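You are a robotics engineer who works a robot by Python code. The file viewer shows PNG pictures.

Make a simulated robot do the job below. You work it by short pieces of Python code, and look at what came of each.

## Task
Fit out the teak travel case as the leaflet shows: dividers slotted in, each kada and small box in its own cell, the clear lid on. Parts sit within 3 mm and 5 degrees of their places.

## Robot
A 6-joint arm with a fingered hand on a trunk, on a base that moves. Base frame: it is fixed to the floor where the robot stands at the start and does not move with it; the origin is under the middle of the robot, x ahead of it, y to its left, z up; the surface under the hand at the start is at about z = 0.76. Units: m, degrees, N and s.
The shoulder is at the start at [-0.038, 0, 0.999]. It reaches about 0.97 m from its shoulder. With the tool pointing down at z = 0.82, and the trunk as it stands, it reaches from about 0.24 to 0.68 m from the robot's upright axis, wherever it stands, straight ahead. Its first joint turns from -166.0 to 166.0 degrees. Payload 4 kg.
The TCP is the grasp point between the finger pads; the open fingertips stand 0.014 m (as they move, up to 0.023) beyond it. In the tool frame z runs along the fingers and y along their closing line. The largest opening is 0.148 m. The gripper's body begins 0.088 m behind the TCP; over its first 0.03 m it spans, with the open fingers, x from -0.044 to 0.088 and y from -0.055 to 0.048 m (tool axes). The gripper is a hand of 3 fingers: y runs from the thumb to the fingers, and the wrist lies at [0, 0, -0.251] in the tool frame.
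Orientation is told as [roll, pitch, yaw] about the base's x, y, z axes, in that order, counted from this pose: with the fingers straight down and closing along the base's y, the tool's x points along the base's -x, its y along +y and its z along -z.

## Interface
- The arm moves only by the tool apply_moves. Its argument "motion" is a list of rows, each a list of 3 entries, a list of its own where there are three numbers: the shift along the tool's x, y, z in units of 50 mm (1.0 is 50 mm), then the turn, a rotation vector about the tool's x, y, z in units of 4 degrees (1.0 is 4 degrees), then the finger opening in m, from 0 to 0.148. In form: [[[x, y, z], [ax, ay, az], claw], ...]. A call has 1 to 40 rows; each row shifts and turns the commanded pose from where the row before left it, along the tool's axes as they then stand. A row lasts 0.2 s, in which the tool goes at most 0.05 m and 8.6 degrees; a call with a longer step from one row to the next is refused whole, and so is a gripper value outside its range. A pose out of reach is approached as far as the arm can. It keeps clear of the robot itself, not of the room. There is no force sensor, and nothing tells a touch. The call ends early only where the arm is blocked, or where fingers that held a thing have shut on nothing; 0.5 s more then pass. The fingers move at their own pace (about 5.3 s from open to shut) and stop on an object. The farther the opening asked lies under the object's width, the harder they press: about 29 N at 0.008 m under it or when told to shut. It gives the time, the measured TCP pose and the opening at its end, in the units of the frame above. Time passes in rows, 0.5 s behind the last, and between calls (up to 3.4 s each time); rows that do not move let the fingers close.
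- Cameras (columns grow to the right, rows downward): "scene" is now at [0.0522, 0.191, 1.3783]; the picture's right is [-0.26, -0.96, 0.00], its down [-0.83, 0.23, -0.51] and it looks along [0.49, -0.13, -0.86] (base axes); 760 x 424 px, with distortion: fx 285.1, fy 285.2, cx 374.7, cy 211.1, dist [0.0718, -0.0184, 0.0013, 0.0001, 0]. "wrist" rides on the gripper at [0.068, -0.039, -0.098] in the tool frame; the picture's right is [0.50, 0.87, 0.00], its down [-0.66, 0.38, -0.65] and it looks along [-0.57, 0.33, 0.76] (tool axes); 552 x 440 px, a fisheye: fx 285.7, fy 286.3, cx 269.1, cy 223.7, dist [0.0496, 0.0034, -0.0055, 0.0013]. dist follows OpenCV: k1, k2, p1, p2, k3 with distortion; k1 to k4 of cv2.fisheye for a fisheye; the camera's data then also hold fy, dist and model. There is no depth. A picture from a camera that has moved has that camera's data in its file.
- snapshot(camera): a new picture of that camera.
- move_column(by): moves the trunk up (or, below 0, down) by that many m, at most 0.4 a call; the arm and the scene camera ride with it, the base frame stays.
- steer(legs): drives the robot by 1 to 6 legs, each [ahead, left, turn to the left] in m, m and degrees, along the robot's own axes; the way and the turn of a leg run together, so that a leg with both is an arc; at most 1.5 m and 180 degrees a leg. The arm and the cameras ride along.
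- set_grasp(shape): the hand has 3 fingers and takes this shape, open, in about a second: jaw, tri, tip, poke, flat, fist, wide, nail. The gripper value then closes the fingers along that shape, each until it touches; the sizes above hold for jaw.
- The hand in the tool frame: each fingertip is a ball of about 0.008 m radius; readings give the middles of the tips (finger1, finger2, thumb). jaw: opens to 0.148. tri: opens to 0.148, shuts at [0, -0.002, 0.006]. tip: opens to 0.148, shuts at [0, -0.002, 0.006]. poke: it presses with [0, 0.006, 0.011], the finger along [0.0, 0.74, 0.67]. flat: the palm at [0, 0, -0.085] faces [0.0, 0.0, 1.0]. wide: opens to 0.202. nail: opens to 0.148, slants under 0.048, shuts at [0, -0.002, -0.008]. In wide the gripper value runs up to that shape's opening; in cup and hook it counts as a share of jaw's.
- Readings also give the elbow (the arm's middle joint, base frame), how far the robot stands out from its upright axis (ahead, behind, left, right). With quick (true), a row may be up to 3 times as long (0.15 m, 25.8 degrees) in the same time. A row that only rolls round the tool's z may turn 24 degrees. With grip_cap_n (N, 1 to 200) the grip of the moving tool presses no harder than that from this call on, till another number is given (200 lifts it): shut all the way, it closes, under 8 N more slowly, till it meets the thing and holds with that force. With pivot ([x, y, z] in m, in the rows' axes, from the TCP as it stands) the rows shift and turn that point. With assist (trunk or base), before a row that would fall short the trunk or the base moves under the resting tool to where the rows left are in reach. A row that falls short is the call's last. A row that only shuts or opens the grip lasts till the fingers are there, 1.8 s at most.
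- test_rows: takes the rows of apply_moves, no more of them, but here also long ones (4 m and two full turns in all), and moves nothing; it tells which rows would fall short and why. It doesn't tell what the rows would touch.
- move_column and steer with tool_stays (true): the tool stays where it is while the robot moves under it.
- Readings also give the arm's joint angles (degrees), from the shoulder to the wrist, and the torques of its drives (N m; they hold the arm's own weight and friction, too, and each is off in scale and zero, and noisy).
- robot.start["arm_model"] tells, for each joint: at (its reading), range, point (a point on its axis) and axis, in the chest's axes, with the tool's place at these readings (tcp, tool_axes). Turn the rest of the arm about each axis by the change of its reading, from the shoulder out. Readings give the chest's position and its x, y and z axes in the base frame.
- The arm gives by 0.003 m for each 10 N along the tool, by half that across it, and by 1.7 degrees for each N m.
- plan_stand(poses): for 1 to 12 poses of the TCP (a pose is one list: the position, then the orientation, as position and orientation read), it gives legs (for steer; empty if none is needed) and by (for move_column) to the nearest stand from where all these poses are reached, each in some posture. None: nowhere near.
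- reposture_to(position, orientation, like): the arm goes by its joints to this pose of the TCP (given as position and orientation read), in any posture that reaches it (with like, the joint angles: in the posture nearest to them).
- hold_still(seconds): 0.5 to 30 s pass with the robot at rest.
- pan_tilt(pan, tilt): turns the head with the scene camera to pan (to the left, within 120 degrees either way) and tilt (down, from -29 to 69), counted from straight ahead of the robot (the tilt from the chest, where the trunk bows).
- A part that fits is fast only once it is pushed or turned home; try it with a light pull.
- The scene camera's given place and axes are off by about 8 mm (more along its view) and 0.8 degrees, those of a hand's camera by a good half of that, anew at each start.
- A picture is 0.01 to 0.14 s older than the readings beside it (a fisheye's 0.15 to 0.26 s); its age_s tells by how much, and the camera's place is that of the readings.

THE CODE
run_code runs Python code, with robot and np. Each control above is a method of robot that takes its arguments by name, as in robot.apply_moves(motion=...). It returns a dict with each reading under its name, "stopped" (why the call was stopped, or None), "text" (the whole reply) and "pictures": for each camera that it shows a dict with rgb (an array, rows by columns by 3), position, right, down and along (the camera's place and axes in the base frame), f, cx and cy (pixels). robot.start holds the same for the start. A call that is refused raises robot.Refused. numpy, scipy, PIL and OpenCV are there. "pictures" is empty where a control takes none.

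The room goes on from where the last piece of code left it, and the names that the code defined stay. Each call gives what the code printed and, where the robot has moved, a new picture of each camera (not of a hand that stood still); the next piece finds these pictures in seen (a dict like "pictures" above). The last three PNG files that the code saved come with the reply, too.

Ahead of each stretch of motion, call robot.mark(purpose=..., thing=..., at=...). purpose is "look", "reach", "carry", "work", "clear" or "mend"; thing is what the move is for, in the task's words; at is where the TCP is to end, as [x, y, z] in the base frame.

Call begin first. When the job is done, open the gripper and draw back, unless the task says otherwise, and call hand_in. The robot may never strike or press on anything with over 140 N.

Request:
begin()

```text
The code runs in /workdir/runs/start0.
time_s: 0.0
position: [0.463, -0.0151, 1.005]
orientation: [0.1, 0.0, -0.1]
finger_gap: 0.148
shape: jaw
fingertips: [[0.0718, 0.041, 0.0061], [-0.0708, 0.0414, 0.006], [-0.0003, -0.0825, 0.0063]]
joint angles: [2.0, 8.5, 0.0, 90.1, 0.4, 70.0, -92.1]
joint torques: [-0.28, -15.69, 1.07, -7.8, 0.04, -0.08, -0.09]
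elbow: [0.1242, -0.0066, 1.3386]
trunk travel left (down, up): [-0.148, 0.169]
robot x, y, heading: [-0.0005, 0.0036, -0.2]
stands out: [0.545, 0.316, 0.348, 0.26]
chest position: [-0.0651, -0.001, 1.0051]
chest axes: [[0.9805, 0.0, -0.1966], [0.0, 1.0, 0.0], [0.1966, 0.0, 0.9805]]
head pan, tilt: [-15.2, 59.4]
at 0 s; pictures: scene, wrist
```

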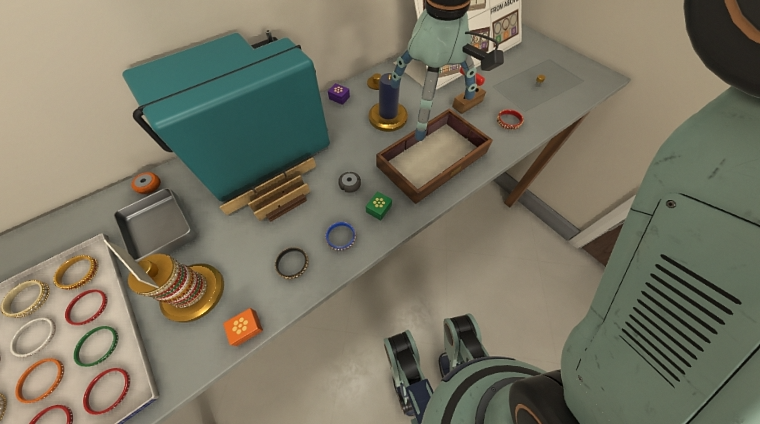

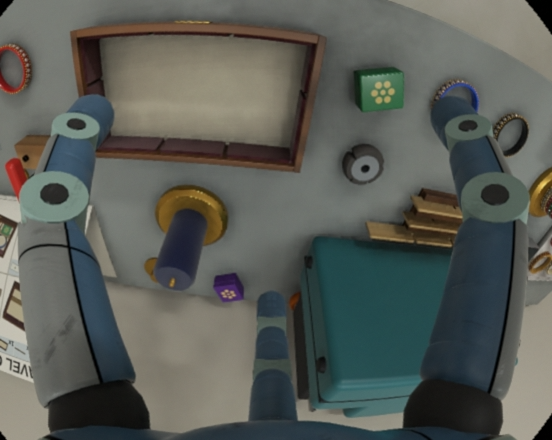

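```python
import os, cv2, json
from PIL import Image
print(os.getcwd(), os.listdir('.'))
s=robot.start
for k,v in s.items():
    if k!='pictures' and k!='text': print(k,v)
for c,p in s['pictures'].items():
    print(c,{k:(v if k!='rgb' else v.shape) for k,v in p.items()})
def up(pic,box,name,sc=4):
    im=Image.fromarray(pic['rgb'] if isinstance(pic,dict) else pic).crop(box)
    im=im.resize((im.width*sc,im.height*sc),Image.LANCZOS); im.save(name)
up(s['pictures']['scene'],(330,0,640,230),'a.png',4)
up(s['pictures']['scene'],(190,120,420,360),'b.png',4)
up(s['pictures']['wrist'],(0,0,552,440),'c.png',2)
print([m for m in dir(robot) if not m.startswith('_')])
```

```text
/workdir/runs/start0 ['now.json', '.link', '.new', '.mark', '.shown', 'printed.txt', 'pics']
stopped None
time_s 0.0
position [0.463, -0.0151, 1.005]
orientation [0.1, 0.0, -0.1]
finger_gap 0.148
shape jaw
fingertips [[0.0718, 0.041, 0.0061], [-0.0708, 0.0414, 0.006], [-0.0003, -0.0825, 0.0063]]
joint angles [2.0, 8.5, 0.0, 90.1, 0.4, 70.0, -92.1]
joint torques [-0.28, -15.69, 1.07, -7.8, 0.04, -0.08, -0.09]
elbow [0.1242, -0.0066, 1.3386]
trunk travel left (down, up) [-0.148, 0.169]
robot x, y, heading [-0.0005, 0.0036, -0.2]
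stands out [0.545, 0.316, 0.348, 0.26]
chest position [-0.0651, -0.001, 1.0051]
chest axes [[0.9805, 0.0, -0.1966], [0.0, 1.0, 0.0], [0.1966, 0.0, 0.9805]]
head pan, tilt [-15.2, 59.4]
arm_model {'at': [2.03, 8.49, 0.0, 90.13, 0.43, 70.04, -92.14], 'range': [[-164.0, 164.0], [-84.0, 118.0], [0.0, 0.0], [2.0, 147.0], [-164.0, 164.0], [-115.0, 115.0], [-172.0, 172.0]], 'point': [[0.03, 0.0, -0.1675], [0.03, 0.0, 0.0], [0.0466, -0.0006, 0.1111], [0.1228, -0.0033, 0.3647], [0.2378, -0.0074, 0.3857], [0.47, -0.0156, 0.3505], [0.4838, -0.0156, 0.2818]], 'axis': [[0.0, 0.0, -1.0], [0.0354, 0.9994, 0.0], [0.0, 0.0, 0.0], [0.0354, 0.9994, 0.0], [0.9881, -0.035, -0.1499], [0.0365, 0.9993, 0.0074], [0.1968, 0.0, -0.9804]], 'slides': [False, False, False, False, False, False, False], 'tcp': [0.5193, -0.0156, 0.1047], 'tool_axes': [[-0.9804, -0.0001, -0.1968], [-0.0001, 1.0, 0.0], [0.1968, 0.0, -0.9804]]}
scene {'position': array([0.0522, 0.191 , 1.3783]), 'right': array([-0.2627, -0.9649,  0.    ]), 'down': array([-0.8309,  0.2263, -0.5083]), 'along': array([ 0.4905, -0.1336, -0.8612]), 'f': 285.1, 'cx': 374.7, 'cy': 211.1, 'fy': 285.2, 'dist': array([ 0.0718, -0.0184,  0.0013,  0.0001,  0.    ]), 'model': 'radial', 'age_s': 0.037, 'rgb': (424, 760, 3)}
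wrist {'position': array([ 0.3948, -0.0549,  1.1024]), 'right': array([-5.013e-01,  8.653e-01,  4.000e-04]), 'down': array([0.6548, 0.3792, 0.6537]), 'along': array([ 0.5655,  0.328 , -0.7567]), 'f': 285.7, 'cx': 269.1, 'cy': 223.7, 'fy': 286.3, 'dist': array([ 0.0496,  0.0034, -0.0055,  0.0013]), 'model': 'fisheye', 'age_s': 0.214, 'rgb': (440, 552, 3)}
['Refused', 'start']
at 0 s; pictures: a.png, b.png, c.png
```

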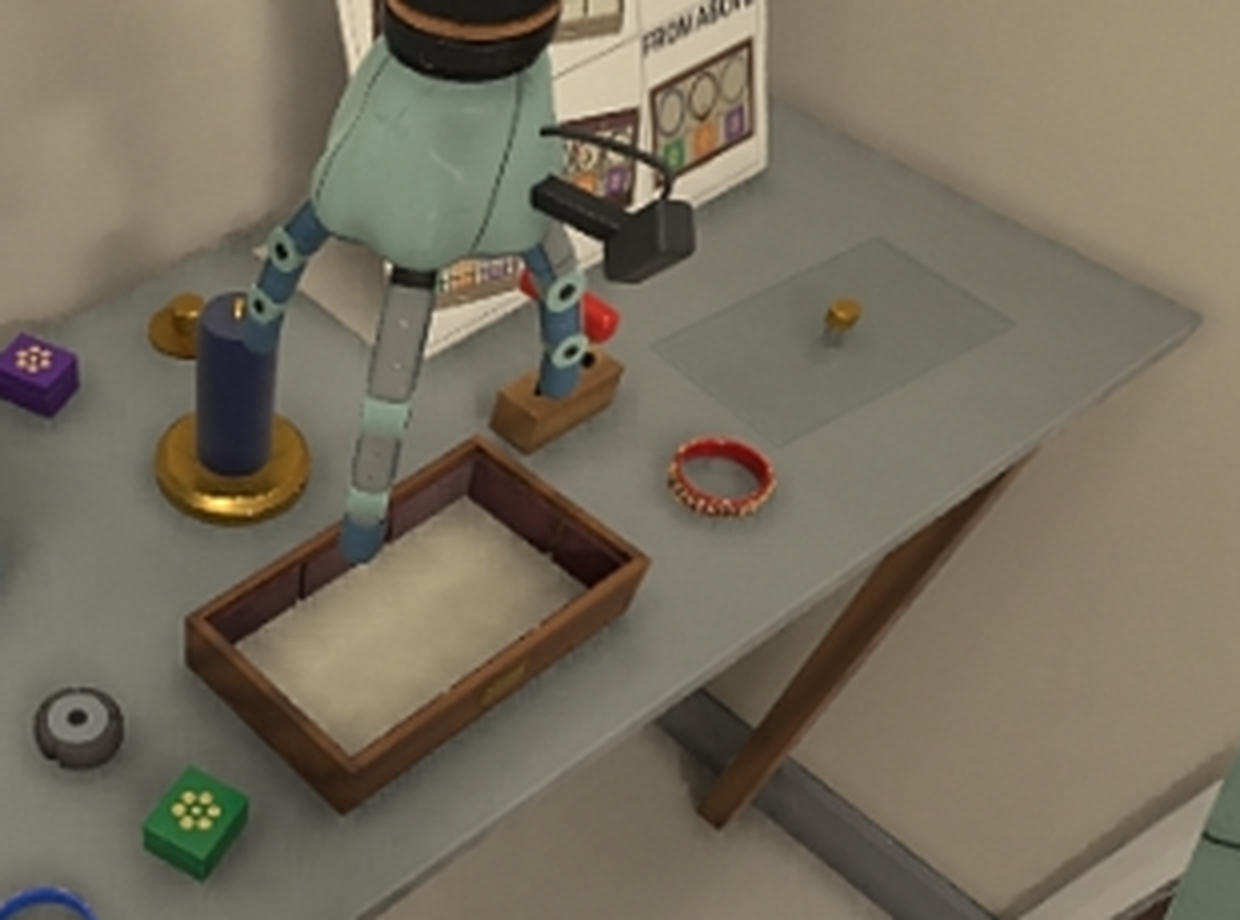

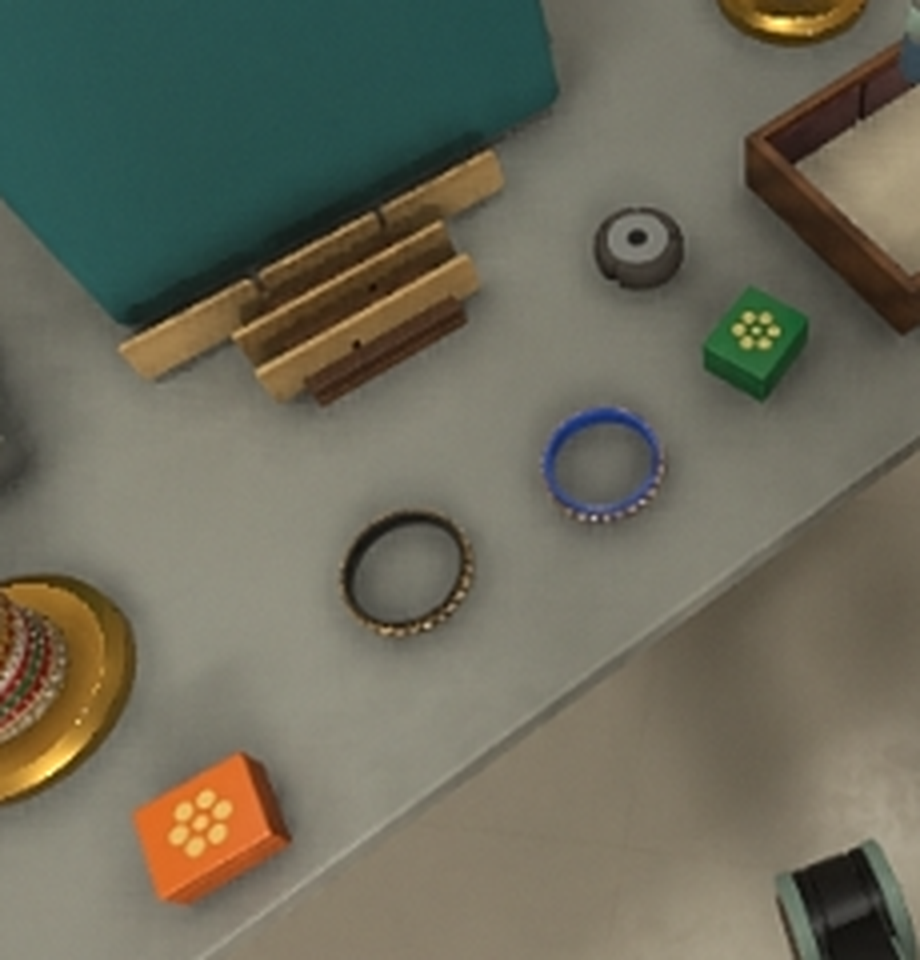

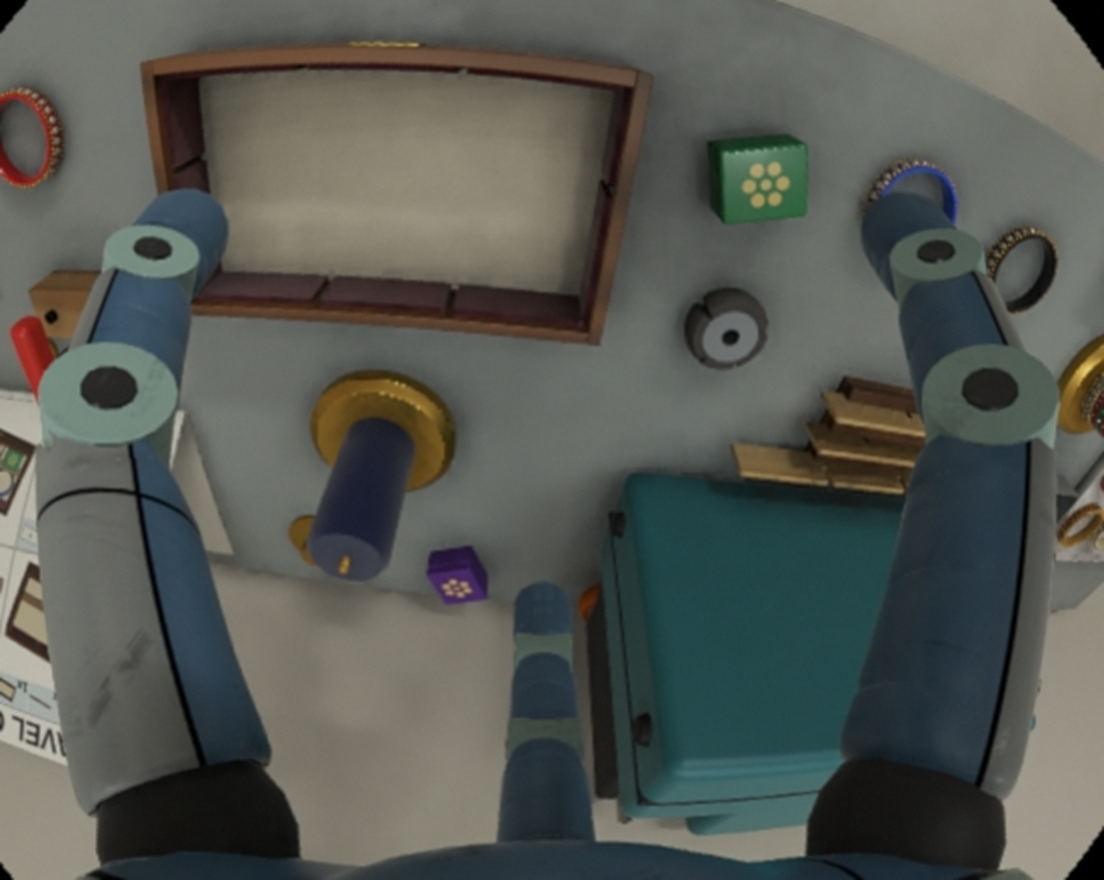

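```python
from scipy.spatial.transform import Rotation as Rot
from scipy.optimize import least_squares
np.set_printoptions(precision=4,suppress=True,linewidth=160)
def KD(p): return np.array([[p['f'],0,p['cx']],[0,p['fy'],p['cy']],[0,0,1.]]), np.array(p['dist'],float)
def Rc(p):
    M=np.array([p['right'],p['down'],p['along']],float); u,_,vt=np.linalg.svd(M); return u@vt
def ray(p,uv):
    uv=np.array(uv,float).reshape(-1,1,2); K,D=KD(p)
    if p['model']=='fisheye':
        x=(uv[:,0,0]-K[0,2])/K[0,0]; y=(uv[:,0,1]-K[1,2])/K[1,1]; rd=np.hypot(x,y); th=rd.copy()
        for _ in range(20):
            f=th*(1+D[0]*th**2+D[1]*th**4+D[2]*th**6+D[3]*th**8)-rd
            th-=f/(1+3*D[0]*th**2+5*D[1]*th**4+7*D[2]*th**6+9*D[3]*th**8)
        d=np.c_[x/np.maximum(rd,1e-9)*np.sin(th),y/np.maximum(rd,1e-9)*np.sin(th),np.cos(th)]
    else:
        n=cv2.undistortPointsIter(uv,K,D,None,None,(cv2.TERM_CRITERIA_COUNT,50,0)).reshape(-1,2); d=np.c_[n,np.ones(len(n))]
    d=d@Rc(p); return d/np.linalg.norm(d,axis=1)[:,None]
def proj(p,X):
    X=np.array(X,float).reshape(-1,3); c=(X-p['position'])@Rc(p).T; K,D=KD(p)
    if p['model']=='fisheye':
        r=np.hypot(c[:,0],c[:,1]); th=np.arctan2(r,c[:,2]); rd=th*(1+D[0]*th**2+D[1]*th**4+D[2]*th**6+D[3]*th**8)
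        x=c[:,0]/np.maximum(r,1e-9)*rd; y=c[:,1]/np.maximum(r,1e-9)*rd
    else:
        a=c[:,0]/c[:,2]; b=c[:,1]/c[:,2]; r2=a*a+b*b; k=1+D[0]*r2+D[1]*r2**2+D[4]*r2**3
        x=a*k+2*D[2]*a*b+D[3]*(r2+2*a*a); y=b*k+D[2]*(r2+2*b*b)+2*D[3]*a*b
        bad=(c[:,2]<=0)|(r2>4); x=np.where(bad,1e3,x)
    return np.c_[x*K[0,0]+K[0,2],y*K[1,1]+K[1,2]]
def onz(p,uv,z):
    d=ray(p,uv); t=(z-p['position'][2])/d[:,2]; return p['position']+d*t[:,None]
def tri(obs):
    A=np.zeros((3,3)); b=np.zeros(3); L=[]
    for p,uv in obs:
        d=ray(p,uv)[0]; M=np.eye(3)-np.outer(d,d); A+=M; b+=M@p['position']; L.append((M,p['position']))
    X=np.linalg.solve(A,b); return X,[float(np.linalg.norm(M@(X-o))) for M,o in L]
def ortho(p,xr,yr,z,res=0.0005,name=None,grid=0.05):
    xs=np.arange(xr[1],xr[0],-res); ys=np.arange(yr[1],yr[0],-res)
    Y,X=np.meshgrid(ys,xs); uv=proj(p,np.c_[X.ravel(),Y.ravel(),np.full(X.size,z)]).astype(np.float32)
    im=cv2.remap(p['rgb'],uv[:,0].reshape(X.shape),uv[:,1].reshape(X.shape),cv2.INTER_CUBIC)
    if grid:
        for x in np.arange(np.ceil(xr[0]/grid)*grid,xr[1],grid):
            r=int(round((xr[1]-x)/res)); cv2.line(im,(0,r),(10,r),(255,255,0),1); cv2.putText(im,'%.2f'%x,(12,r+4),0,0.4,(255,255,0),1)
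        for y in np.arange(np.ceil(yr[0]/grid)*grid,yr[1],grid):
            c=int(round((yr[1]-y)/res)); cv2.line(im,(c,0),(c,10),(255,255,0),1); cv2.putText(im,'%.2f'%y,(c-15,22),0,0.4,(255,255,0),1)
    if name: Image.fromarray(im).save(name)
    return im
S0=s['pictures']['scene']; W0=s['pictures']['wrist']
f=lambda x,y,ox,oy,k:((x+.5)/k-.5+ox,(y+.5)/k-.5+oy)
pairs={'case FL':(f(186,620,330,0,4),f(600,343,0,0,2)),'case NL':(f(350,776,330,0,4),f(652,73,0,0,2)),'case NR':(f(651,560,330,0,4),f(141,62,0,0,2)),
'green':(f(196,810,330,0,4),f(766,185,0,0,2)),'purple':(f(34,358,330,0,4),f(457,588,0,0,2)),'grey':(f(77,717,330,0,4),f(731,337,0,0,2)),'pin':(f(240,298,330,0,4),f(344,571,0,0,2)),
'long R':(f(493,150,190,120,4),f(741,477,0,0,2))}
for k,(a,b) in pairs.items(): print(k,*tri([(S0,a),(W0,b)]))
ortho(S0,(0.25,0.85),(-0.65,0.65),0.76,0.001,'a.png');
```

```text
case FL [0.5199 0.0574 0.8285] [0.0038363531441532113, 0.003836353144153273]
case NL [ 0.3851 -0.0021  0.8277] [0.00033870881062707817, 0.0003387088106270998]
case NR [ 0.4748 -0.2198  0.8502] [0.005868263105107202, 0.005868263105107233]
green [0.3975 0.0862 0.8074] [0.0014137947916380682, 0.0014137947916380523]
purple [0.8129 0.0974 0.805 ] [0.00924006215021243, 0.009240062150212267]
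grey [0.4857 0.1376 0.7994] [0.003964245819325998, 0.003964245819325873]
pin [ 0.6864 -0.0219  0.9148] [0.009551904009919355, 0.009551904009919055]
long R [0.5644 0.2133 0.8154] [0.004026245808767126, 0.004026245808767021]
at 0 s; pictures: a.png
```

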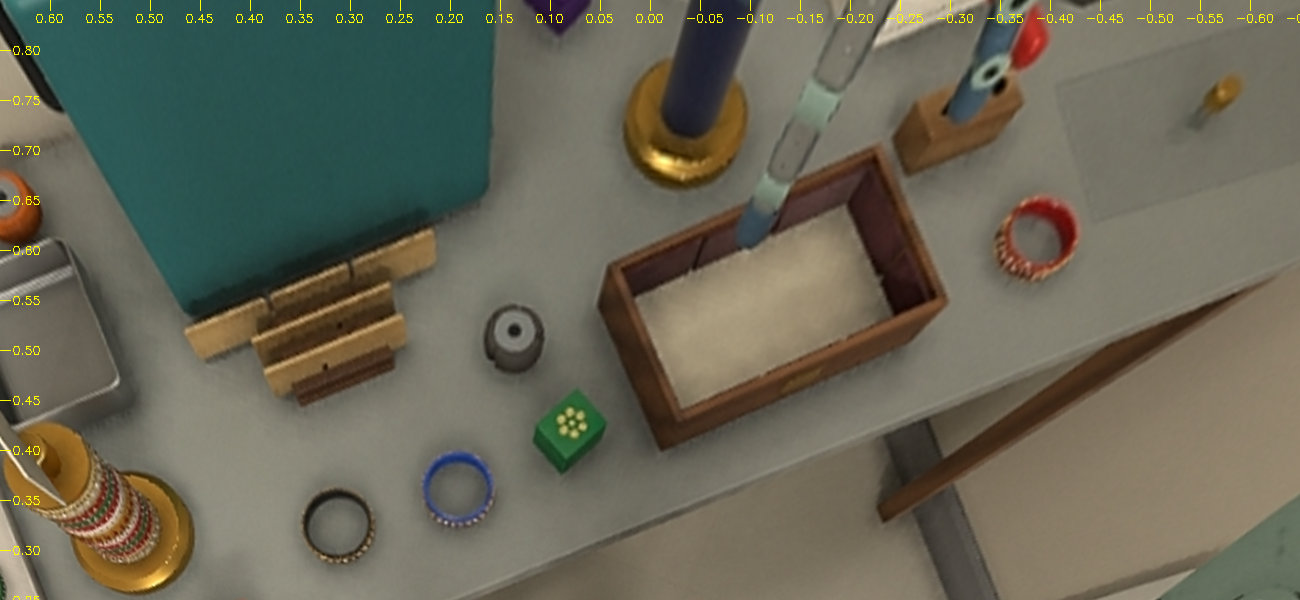

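```python
up(S0,(110,10,350,240),'a.png',5)
for n,uv in {'BL':(222,202),'BR':(329,145),'long bl':(229,215),'long br':(315,167)}.items(): print(n,onz(S0,uv,0.76))
for n,uv in {'TL':(146,120),'TR':(313,60),'long tl':(220.5,206.5),'long tr':(313,157)}.items():
    print(n,[onz(S0,uv,z)[0] for z in (0.8,0.9,0.95,1.0,1.05)])
print(open('now.json').read()[:1500]); print(os.listdir('pics'))
```

```text
BL [[0.5314 0.4594 0.76  ]]
BR [[0.6541 0.1645 0.76  ]]
long bl [[0.4879 0.4434 0.76  ]]
long br [[0.5839 0.2169 0.76  ]]
TL [array([0.8312, 0.6352, 0.8   ]), array([0.6965, 0.5584, 0.9   ]), array([0.6292, 0.52  , 0.95  ]), array([0.5618, 0.4815, 1.    ]), array([0.4945, 0.4431, 1.05  ])]
TR [array([1.0003, 0.1461, 0.8   ]), array([0.8364, 0.1538, 0.9   ]), array([0.7544, 0.1577, 0.95  ]), array([0.6724, 0.1616, 1.    ]), array([0.5904, 0.1655, 1.05  ])]
long tl [array([0.4885, 0.4453, 0.8   ]), array([0.413 , 0.4013, 0.9   ]), array([0.3753, 0.3794, 0.95  ]), array([0.3376, 0.3574, 1.    ]), array([0.2999, 0.3354, 1.05  ])]
long tr [array([0.5842, 0.2148, 0.8   ]), array([0.4922, 0.2107, 0.9   ]), array([0.4462, 0.2086, 0.95  ]), array([0.4002, 0.2065, 1.    ]), array([0.3542, 0.2045, 1.05  ])]
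{"scene": "pics/001_scene", "wrist": "pics/001_wrist"}
['001_scene.png', '000_scene.png', '000_wrist.json', '000_scene.json', '001_wrist.json', '001_wrist.png', '000_wrist.png', '001_scene.json']
at 0 s; pictures: a.png
```

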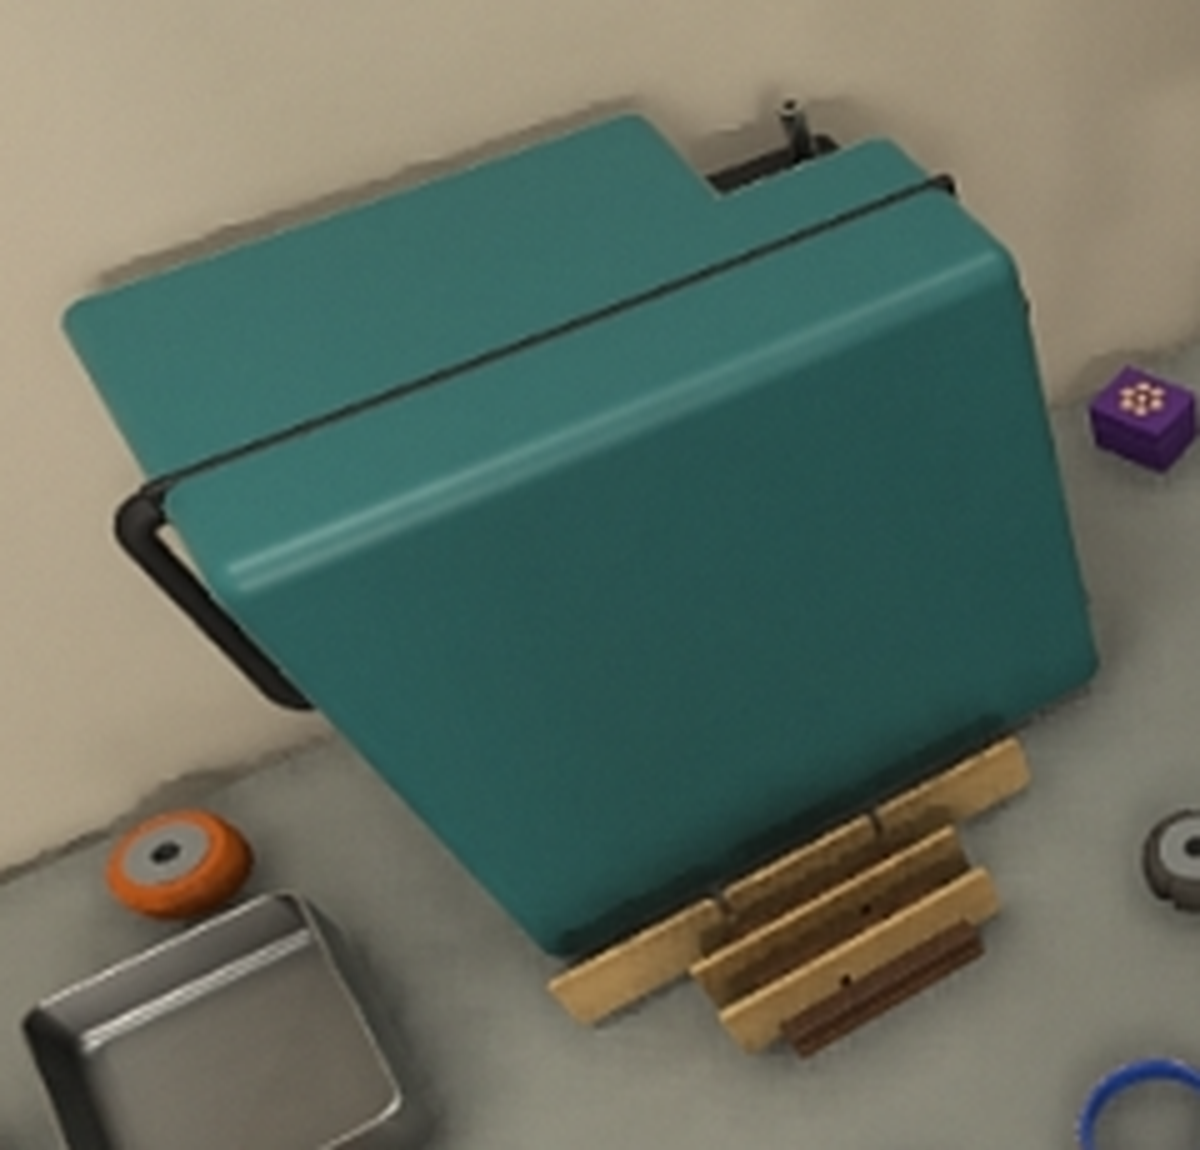

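```python
R0=np.diag([-1.,1,-1])
def RR(o): return Rot.from_euler('xyz',o,degrees=True).as_matrix()@R0
def ORI(R): return Rot.from_matrix(R@R0).as_euler('xyz',degrees=True)
def rv(ax,deg): ax=np.array(ax,float); return Rot.from_rotvec(ax/np.linalg.norm(ax)*np.radians(deg)).as_matrix()
ST={'p':np.array(s['position']),'R':RR(s['orientation']),'g':0.148,'last':s}
LOG=[]
def rows_from(poses,p=None,R=None):
    p=ST['p'].copy() if p is None else p; R=ST['R'].copy() if R is None else R; rows=[]
    for q,Q,g in poses:
        rows.append([(R.T@(q-p)/0.05).tolist(),(np.degrees(Rot.from_matrix(R.T@Q).as_rotvec())/4).tolist(),float(g)]); p,R=q,Q
    return rows
def path(wps,v=0.04,w=7.5,blend=0.03,ease=True):
    # wps: list of (pos,R,gap); corners rounded, speed eased in and out
    P=[ST['p']]+[np.array(a[0],float) for a in wps]; Q=[ST['R']]+[a[1] for a in wps]; G=[ST['g']]+[a[2] for a in wps]
    T=[0]
    for i in range(len(wps)):
        T.append(T[-1]+max(np.linalg.norm(P[i+1]-P[i])/v,np.degrees(Rot.from_matrix(Q[i].T@Q[i+1]).magnitude())/w,1e-3))
    def lin(t):
        t=min(max(t,0),T[-1]); i=min(np.searchsorted(T,t,'right')-1,len(wps)-1); a=(t-T[i])/(T[i+1]-T[i])
        return P[i]+(P[i+1]-P[i])*a, Q[i]@Rot.from_rotvec(Rot.from_matrix(Q[i].T@Q[i+1]).as_rotvec()*a).as_matrix(), G[i]+(G[i+1]-G[i])*a
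    def at(t):
        p,R,g=lin(t)
        for i in range(1,len(wps)):
            b=min(blend/v,(T[i]-T[i-1])/2,(T[i+1]-T[i])/2)
            if b>0 and abs(t-T[i])<b:
                u=(t-T[i]+b)/(2*b); p=(1-u)**2*lin(T[i]-b)[0]+2*u*(1-u)*P[i]+u*u*lin(T[i]+b)[0]
        return p,R,g
    n=max(1,int(np.ceil(T[-1]-1e-6)))
    while True:
        sp=np.array([min(1,(k+1)/2.5,(n-k)/2.5) if ease else 1 for k in range(n)])
        if sp.sum()>=T[-1]-1e-6: break
        n+=1
    ts=np.cumsum(sp)/sp.sum()*T[-1]
    return [at(t) for t in ts]
def rep(r):
    print('t',r['time_s'],'stopped',r['stopped'],'pos',r['position'],'ori',r['orientation'],'gap',r['finger_gap'])
    print('  cmd',ST['p'],ORI(ST['R']),'err mm',np.round((np.array(r['position'])-ST['p'])*1000,1))
    print('  tips',r['fingertips'],'\n  q',r['joint angles'],'tq',r['joint torques'],'base',r['robot x, y, heading'],'trunk',r['trunk travel left (down, up)'])
def run(poses,quiet=False,**kw):
    for i in range(0,len(poses),40):
        ch=poses[i:i+40]; r=robot.apply_moves(motion=rows_from(ch),**kw)
        ST['p'],ST['R'],ST['g']=ch[-1][0].copy(),ch[-1][1].copy(),ch[-1][2]; ST['last']=r; LOG.append(r)
        if r['stopped']:
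            print('STOPPED',r['text']); ST['p']=np.array(r['position']); ST['R']=RR(r['orientation']); break
    if not quiet: rep(r)
    return r
def go(wps,v=0.04,w=7.5,blend=0.03,ease=True,**kw): return run(path(wps,v,w,blend,ease),**kw)
def test(wps,**k): print(robot.test_rows(motion=rows_from(path(wps,**k))[:40])['text'])
def snap(c): return robot.snapshot(camera=c)['pictures'][c]
wp=[([0.55,-0.24,1.0],RR([0,0,-67]),0.148)]
test(wp)
robot.mark(purpose='look',thing='leaflet',at=[0.55,-0.24,1.0])
r=go(wp); print(r['pictures'].keys())
W1=snap('wrist'); S1=snap('scene')
up(W1,(0,0,552,440),'a.png',2)
```

```text
every row is in reach
fingertips at the last pose, as now bent (base frame): [[0.56, -0.159, 0.995], [0.616, -0.29, 0.995], [0.475, -0.272, 0.995]]
t 2.7 stopped None pos [0.5499, -0.2403, 1.001] ori [-0.1, -0.1, -66.7] gap 0.148
  cmd [ 0.55 -0.24  1.  ] [  0.   0. -67.] err mm [-0.1 -0.3  1. ]
  tips [[0.0718, 0.041, 0.0061], [-0.0708, 0.0414, 0.006], [-0.0003, -0.0825, 0.0063]] 
  q [24.5, 33.7, 0.0, 50.5, 4.6, 85.5, -47.6] tq [0.65, -23.08, 0.84, -7.24, -0.04, -0.13, -0.11] base [-0.0005, 0.0036, -0.2] trunk [-0.148, 0.169]
dict_keys([])
at 3 s; pictures: scene, wrist, a.png
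```

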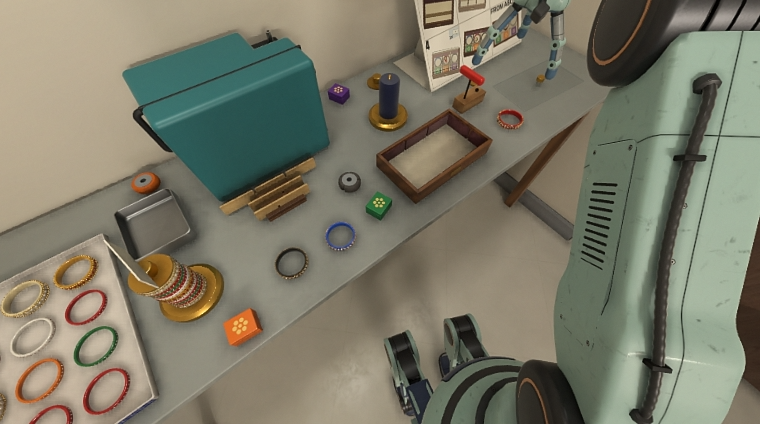

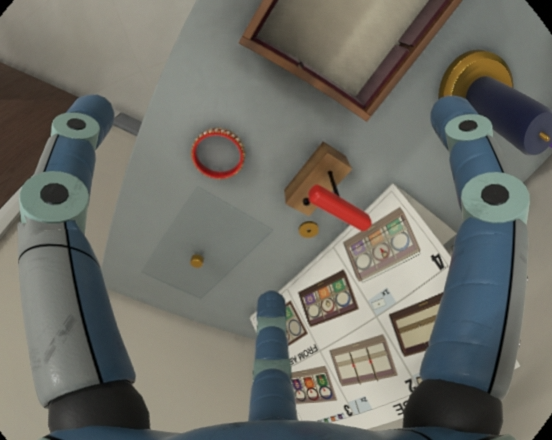

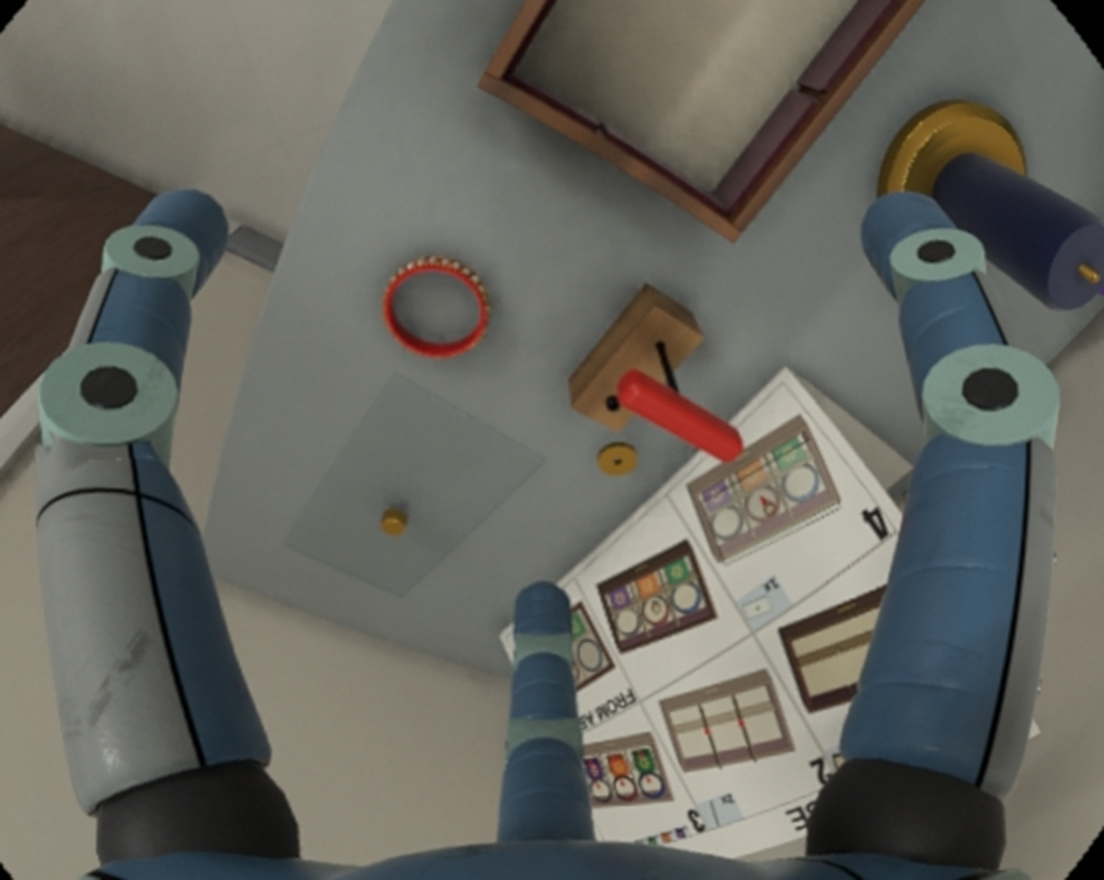

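```python
def avg(c,n=4):
    ps=[snap(c) for _ in range(n)]; p=dict(ps[-1]); p['rgb']=np.clip(np.mean([q['rgb'].astype(float) for q in ps],0)+.5,0,255).astype(np.uint8); return p
W1=avg('wrist',6); S1=avg('scene',6)
def virt(p,uv,fov,size=1100,upv=(0,0,1),name=None,d=None):
    a=ray(p,uv)[0] if d is None else np.array(d,float)/np.linalg.norm(d); rt=np.cross(a,upv); rt/=np.linalg.norm(rt); dn=np.cross(a,rt)
    F=size/2/np.tan(np.radians(fov/2)); U,V=np.meshgrid(np.arange(size)-size/2,np.arange(size)-size/2)
    D=a+U[...,None]/F*rt+V[...,None]/F*dn; m=proj(p,p['position']+D.reshape(-1,3)).astype(np.float32)
    im=cv2.remap(p['rgb'],m[:,0].reshape(U.shape),m[:,1].reshape(U.shape),cv2.INTER_LANCZOS4)
    if name: Image.fromarray(im).save(name)
    return im
def plane(p,O,ex,ey,xr,yr,res,name=None):
    A,B=np.meshgrid(np.arange(xr[0],xr[1],res),np.arange(yr[1],yr[0],-res)); X=np.array(O)+A[...,None]*np.array(ex)+B[...,None]*np.array(ey)
    m=proj(p,X.reshape(-1,3)).astype(np.float32); im=cv2.remap(p['rgb'],m[:,0].reshape(A.shape),m[:,1].reshape(A.shape),cv2.INTER_LANCZOS4)
    if name: Image.fromarray(im).save(name)
    return im
a=onz(W1,(393,183),0.76)[0]; b=onz(W1,(249.5,317),0.76)[0]; print(a,b,onz(S1,[(431,92),(522,42)],0.76))
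ex=(b-a)/np.linalg.norm(b-a); n=np.cross([0,0,1],ex); ey=np.array([0,0,1])*np.cos(.3)+n*np.sin(.3)
plane(W1,a,ex,ey,(-0.02,0.44),(-0.02,0.33),0.00035,'a.png');plane(S1,onz(S1,(431,92),0.76)[0],ex,ey,(-0.02,0.44),(-0.02,0.33),0.0004,'b.png');plane(S0,onz(S1,(431,92),0.76)[0],ex,ey,(0.2,0.44),(-0.02,0.16),0.0003,'c.png');
```

```text
[ 0.7666 -0.1754  0.76  ] [ 0.9199 -0.5739  0.76  ] [[ 0.7942 -0.2029  0.76  ]
 [ 0.9602 -0.6186  0.76  ]]
at 3 s; pictures: a.png, b.png, c.png
```

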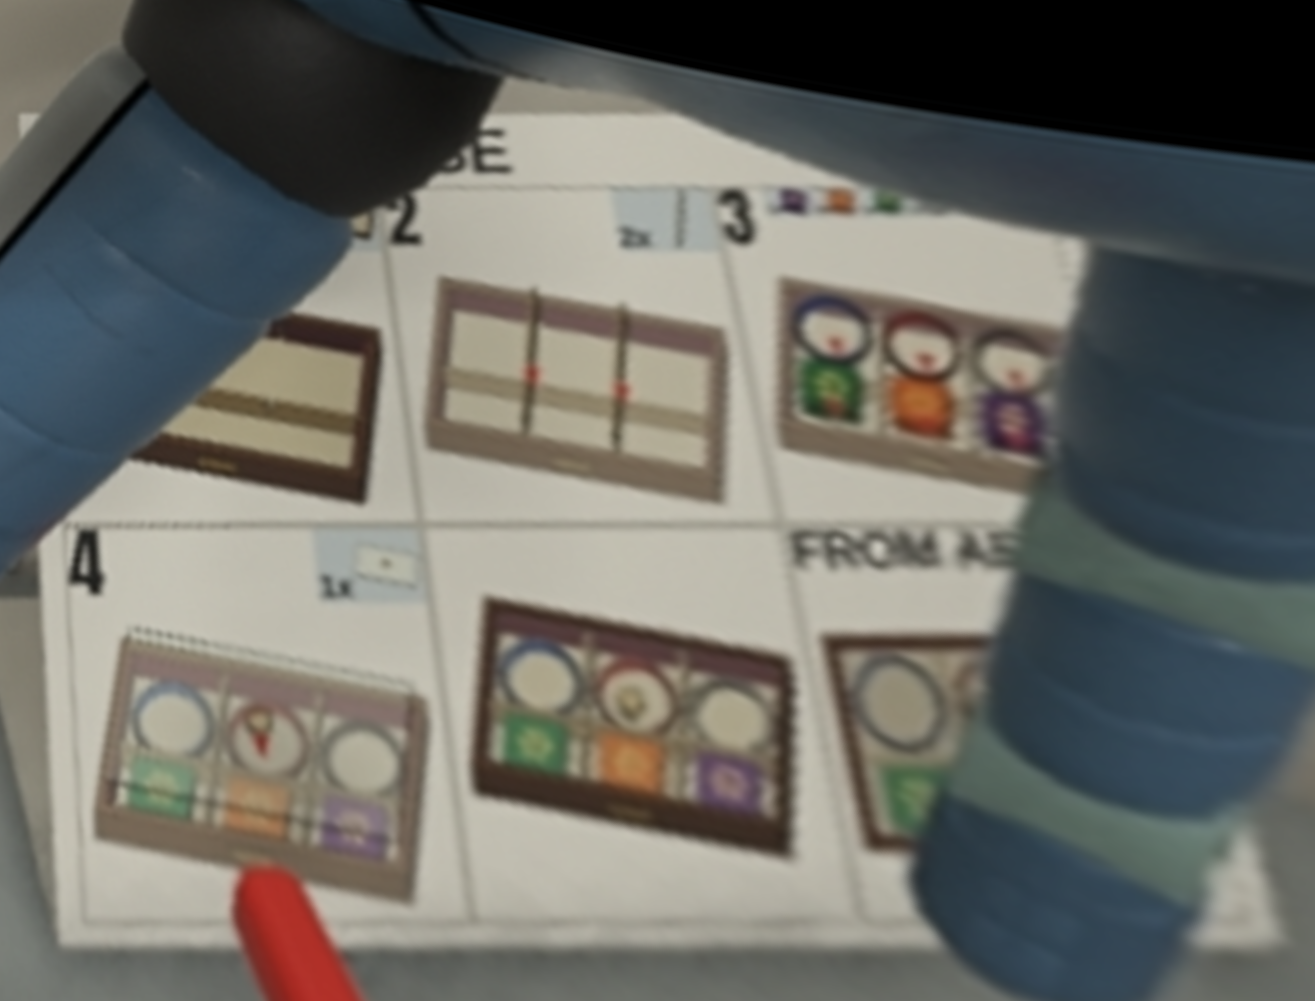

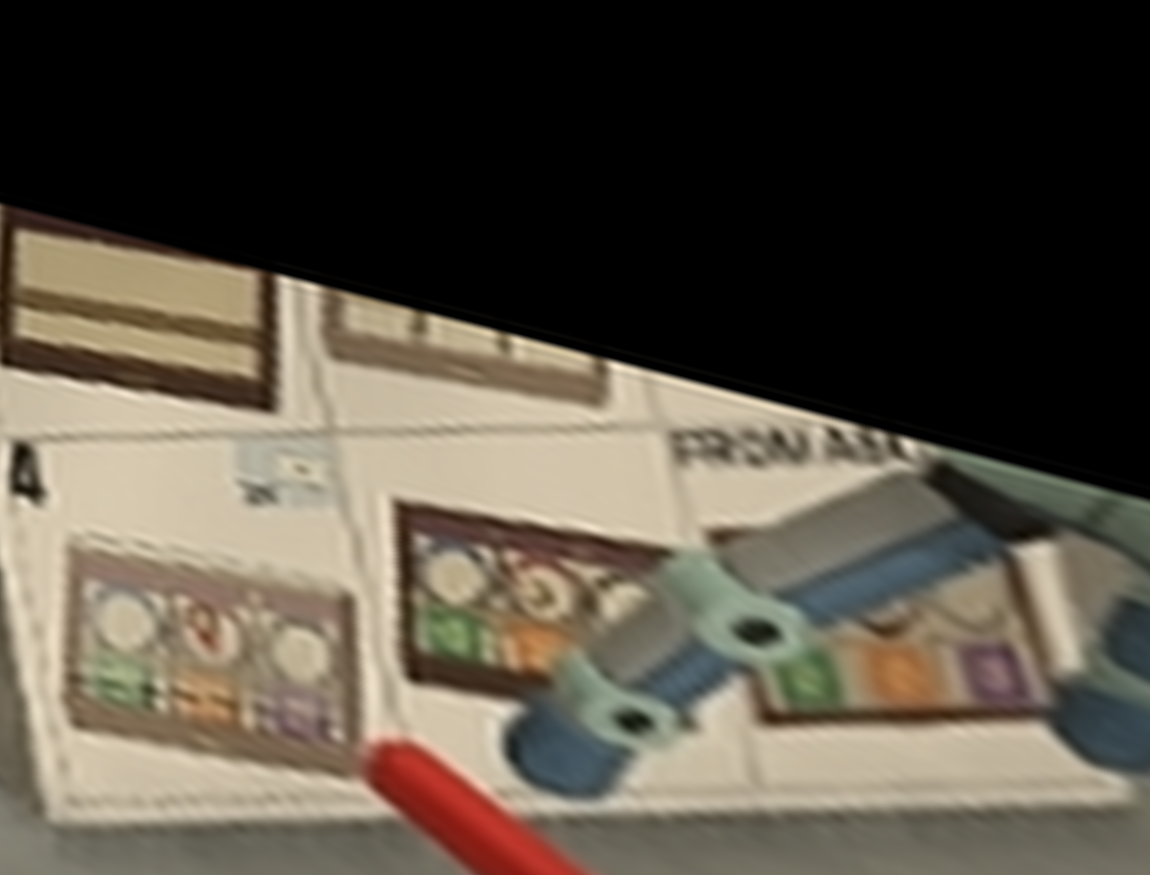

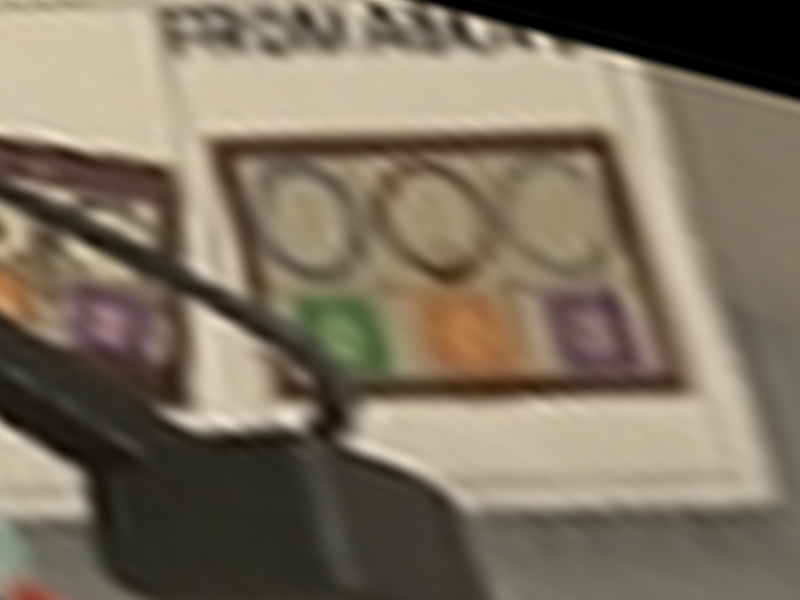

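```python
R1=ST['last']
VIEWS={'W0':(W0,s),'W1':(W1,R1),'S1':(S1,R1)}
robot.mark(purpose='reach',thing='long divider',at=[0.45,0.0,0.96])
r=go([([0.45,0.0,0.96],RR([0,0,-67]),0.11)])
def view(n,c='wrist',k=4):
    rs=[robot.snapshot(camera=c) for _ in range(k)]; p=dict(rs[-1]['pictures'][c]); p['rgb']=np.clip(np.mean([q['pictures'][c]['rgb'].astype(float) for q in rs[1:]],0)+.5,0,255).astype(np.uint8)
    VIEWS[n]=(p,rs[-1] if 'position' in rs[-1] else ST['last']); return p
W2=view('W2'); print(VIEWS['W2'][1].keys()); print(VIEWS['W2'][1]['text'])
up(W2,(0,0,552,440),'a.png',2)
```

```text
t 5.0 stopped None pos [0.4482, 0.0002, 0.9608] ori [0.0, -0.3, -66.8] gap 0.1096
  cmd [0.45 0.   0.96] [  0.   0. -67.] err mm [-1.8  0.2  0.8]
  tips [[0.0536, 0.0317, 0.006], [-0.0535, 0.0317, 0.0064], [-0.0003, -0.063, 0.005]] 
  q [0.0, 8.4, 0.0, 98.0, -0.3, 62.3, -23.0] tq [-0.17, -14.9, 0.97, -7.53, 0.11, 0.05, -0.12] base [-0.0005, 0.0036, -0.2] trunk [-0.148, 0.169]
dict_keys(['stopped', 'text', 'time_s', 'position', 'orientation', 'finger_gap', 'shape', 'fingertips', 'joint angles', 'joint torques', 'elbow', "joints allow a turn about the tool's z of", 'trunk travel left (down, up)', 'robot x, y, heading', 'stands out', 'chest position', 'chest axes', 'head pan, tilt', 'pictures'])
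time_s: 5.0
position: [0.4482, 0.0002, 0.9608]
orientation: [0.0, -0.3, -66.8]
finger_gap: 0.1096
shape: jaw
fingertips: [[0.0536, 0.0317, 0.006], [-0.0535, 0.0317, 0.0064], [-0.0003, -0.063, 0.005]]
joint angles: [0.0, 8.4, 0.0, 98.0, -0.3, 62.3, -23.0]
joint torques: [-0.17, -14.9, 0.97, -7.53, 0.11, 0.05, -0.12]
elbow: [0.1218, 0.0003, 1.3386]
joints allow a turn about the tool's z of: [190.0, -150.0]
trunk travel left (down, up): [-0.148, 0.169]
robot x, y, heading: [-0.0005, 0.0036, -0.2]
stands out: [0.52, 0.316, 0.348, 0.26]
chest position: [-0.0652, -0.001, 1.0051]
chest axes: [[0.9805, 0.0, -0.1966], [0.0, 1.0, 0.0], [0.1966, 0.0, 0.9805]]
head pan, tilt: [-15.2, 59.4]
at 5 s; pictures: scene, wrist, a.png
```

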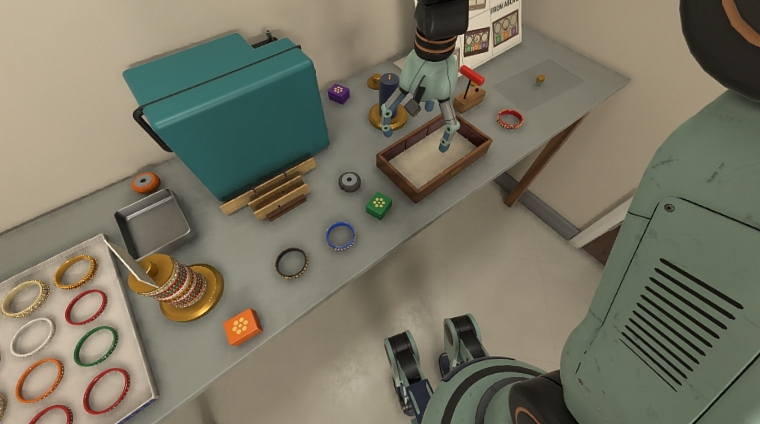

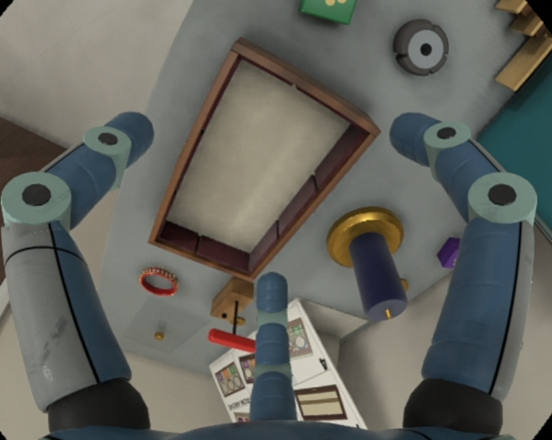

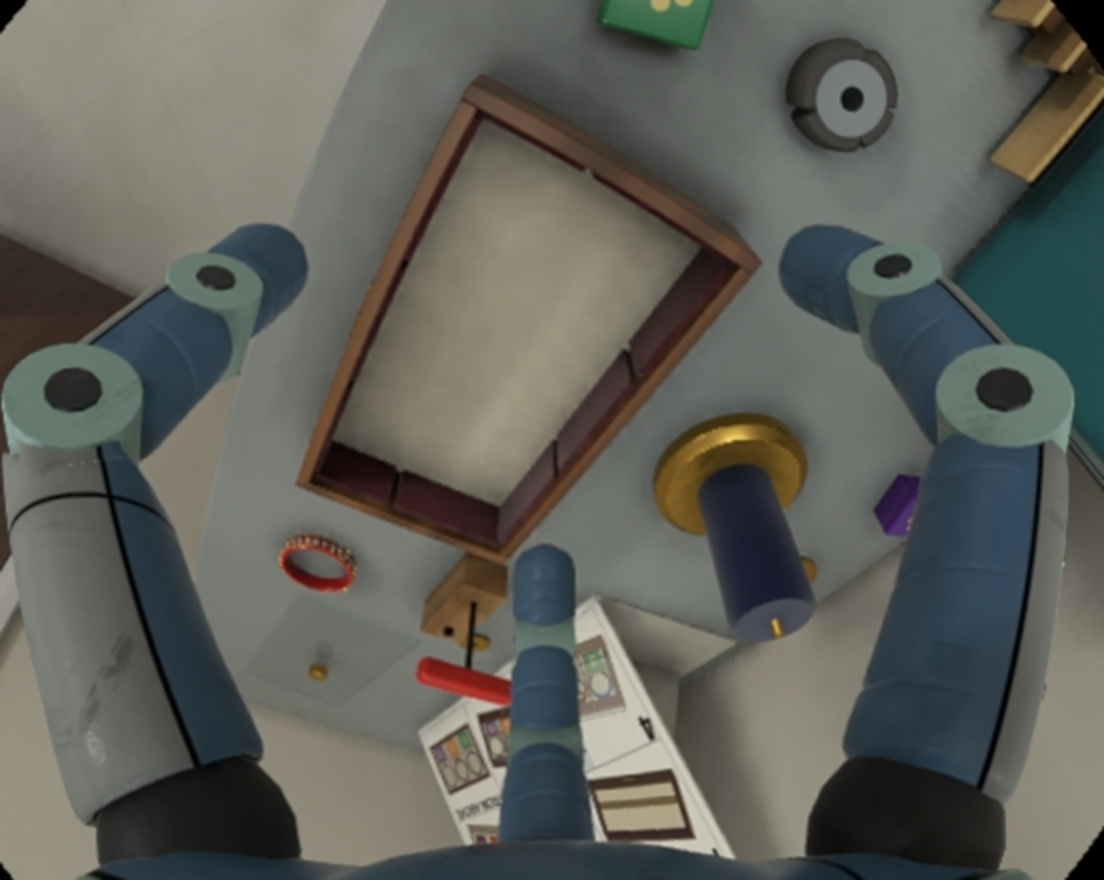

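```python
def tiles(items,name,h=14,sc=10,cols=4,gam=0.7,marks=None):
    T=[]
    for lab,p,(u,v) in items:
        u0,v0=int(round(u)),int(round(v)); n=(2*h+1)*sc
        xs=(np.arange(n)+.5)/sc-.5+u0-h; ys=(np.arange(n)+.5)/sc-.5+v0-h; X,Y=np.meshgrid(xs,ys)
        im=cv2.remap(p['rgb'],X.astype(np.float32),Y.astype(np.float32),cv2.INTER_CUBIC); im=(255*(im/255.)**gam).astype(np.uint8)
        for k in range(-h,h+1):
            c=int((k+h+.5)*sc)
            if (u0+k)%5==0: cv2.line(im,(c,n-8),(c,n),(255,255,0),1); cv2.putText(im,str(u0+k),(c-12,n-10),0,0.35,(255,255,0),1)
            if (v0+k)%5==0: cv2.line(im,(0,c),(8,c),(255,255,0),1); cv2.putText(im,str(v0+k),(9,c+4),0,0.35,(255,255,0),1)
        cx,cy=int((u-u0+h+.5)*sc),int((v-v0+h+.5)*sc); cv2.drawMarker(im,(cx,cy),(0,255,0),cv2.MARKER_CROSS,9,1)
        cv2.putText(im,'%s %.1f,%.1f'%(lab,u,v),(40,12),0,0.42,(0,255,255),1); cv2.rectangle(im,(0,0),(n-1,n-1),(0,0,0),1); T.append(im)
    while len(T)%cols: T.append(np.zeros_like(T[0]))
    Image.fromarray(np.vstack([np.hstack(T[i:i+cols]) for i in range(0,len(T),cols)])).save(name)
OBS={
'FL':{'W0':(299.7,171.5),'W2':(380.3,131),'S1':(376.2,154.6)},
'NL':{'W0':(325.8,36.2),'W2':(230,49.5),'S1':(417.2,193.6)},
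'NR':{'W0':(70.2,30.8),'W1':(239,42.3),'W2':(148,241.3),'S1':(492.3,139.6)},
'FR':{'W1':(366.5,120.3),'W2':(252.5,281.5),'S1':(449,108.5)},
'grey':{'W0':(365.2,168.3),'W2':(425.8,48.8),'S1':(348.9,178.9)},
'green':{'W0':(382.7,92.3),'S1':(378.6,202.1)},
'hole':{'W0':(25.3,158),'W1':(306,201.3),'W2':(224,315.3),'S1':(476.6,89.6)},
'knob':{'W1':(196.8,261.5),'W2':(158.8,336.3),'S1':(540.6,77)},
'pin':{'W0':(171.8,284.5),'W1':(547.5,138.5),'W2':(388.5,317),'S1':(389.6,74.3)},
'leaf':{'W1':(392.5,183.2),'W2':(297.3,297.5),'S1':(431.5,92)},
'longR':{'W0':(370.2,238.3),'W2':(515,90.5),'S1':(313,157.2)},
}
def showobs(keys,name,**k): tiles([(a+' '+v,VIEWS[v][0],uv) for a in keys for v,uv in OBS[a].items()],name,**k)
showobs(['FL','NL','NR','FR','grey'],'a.png'); showobs(['green','hole','knob','pin','leaf'],'b.png')
```

```text
at 5 s; pictures: a.png, b.png
```

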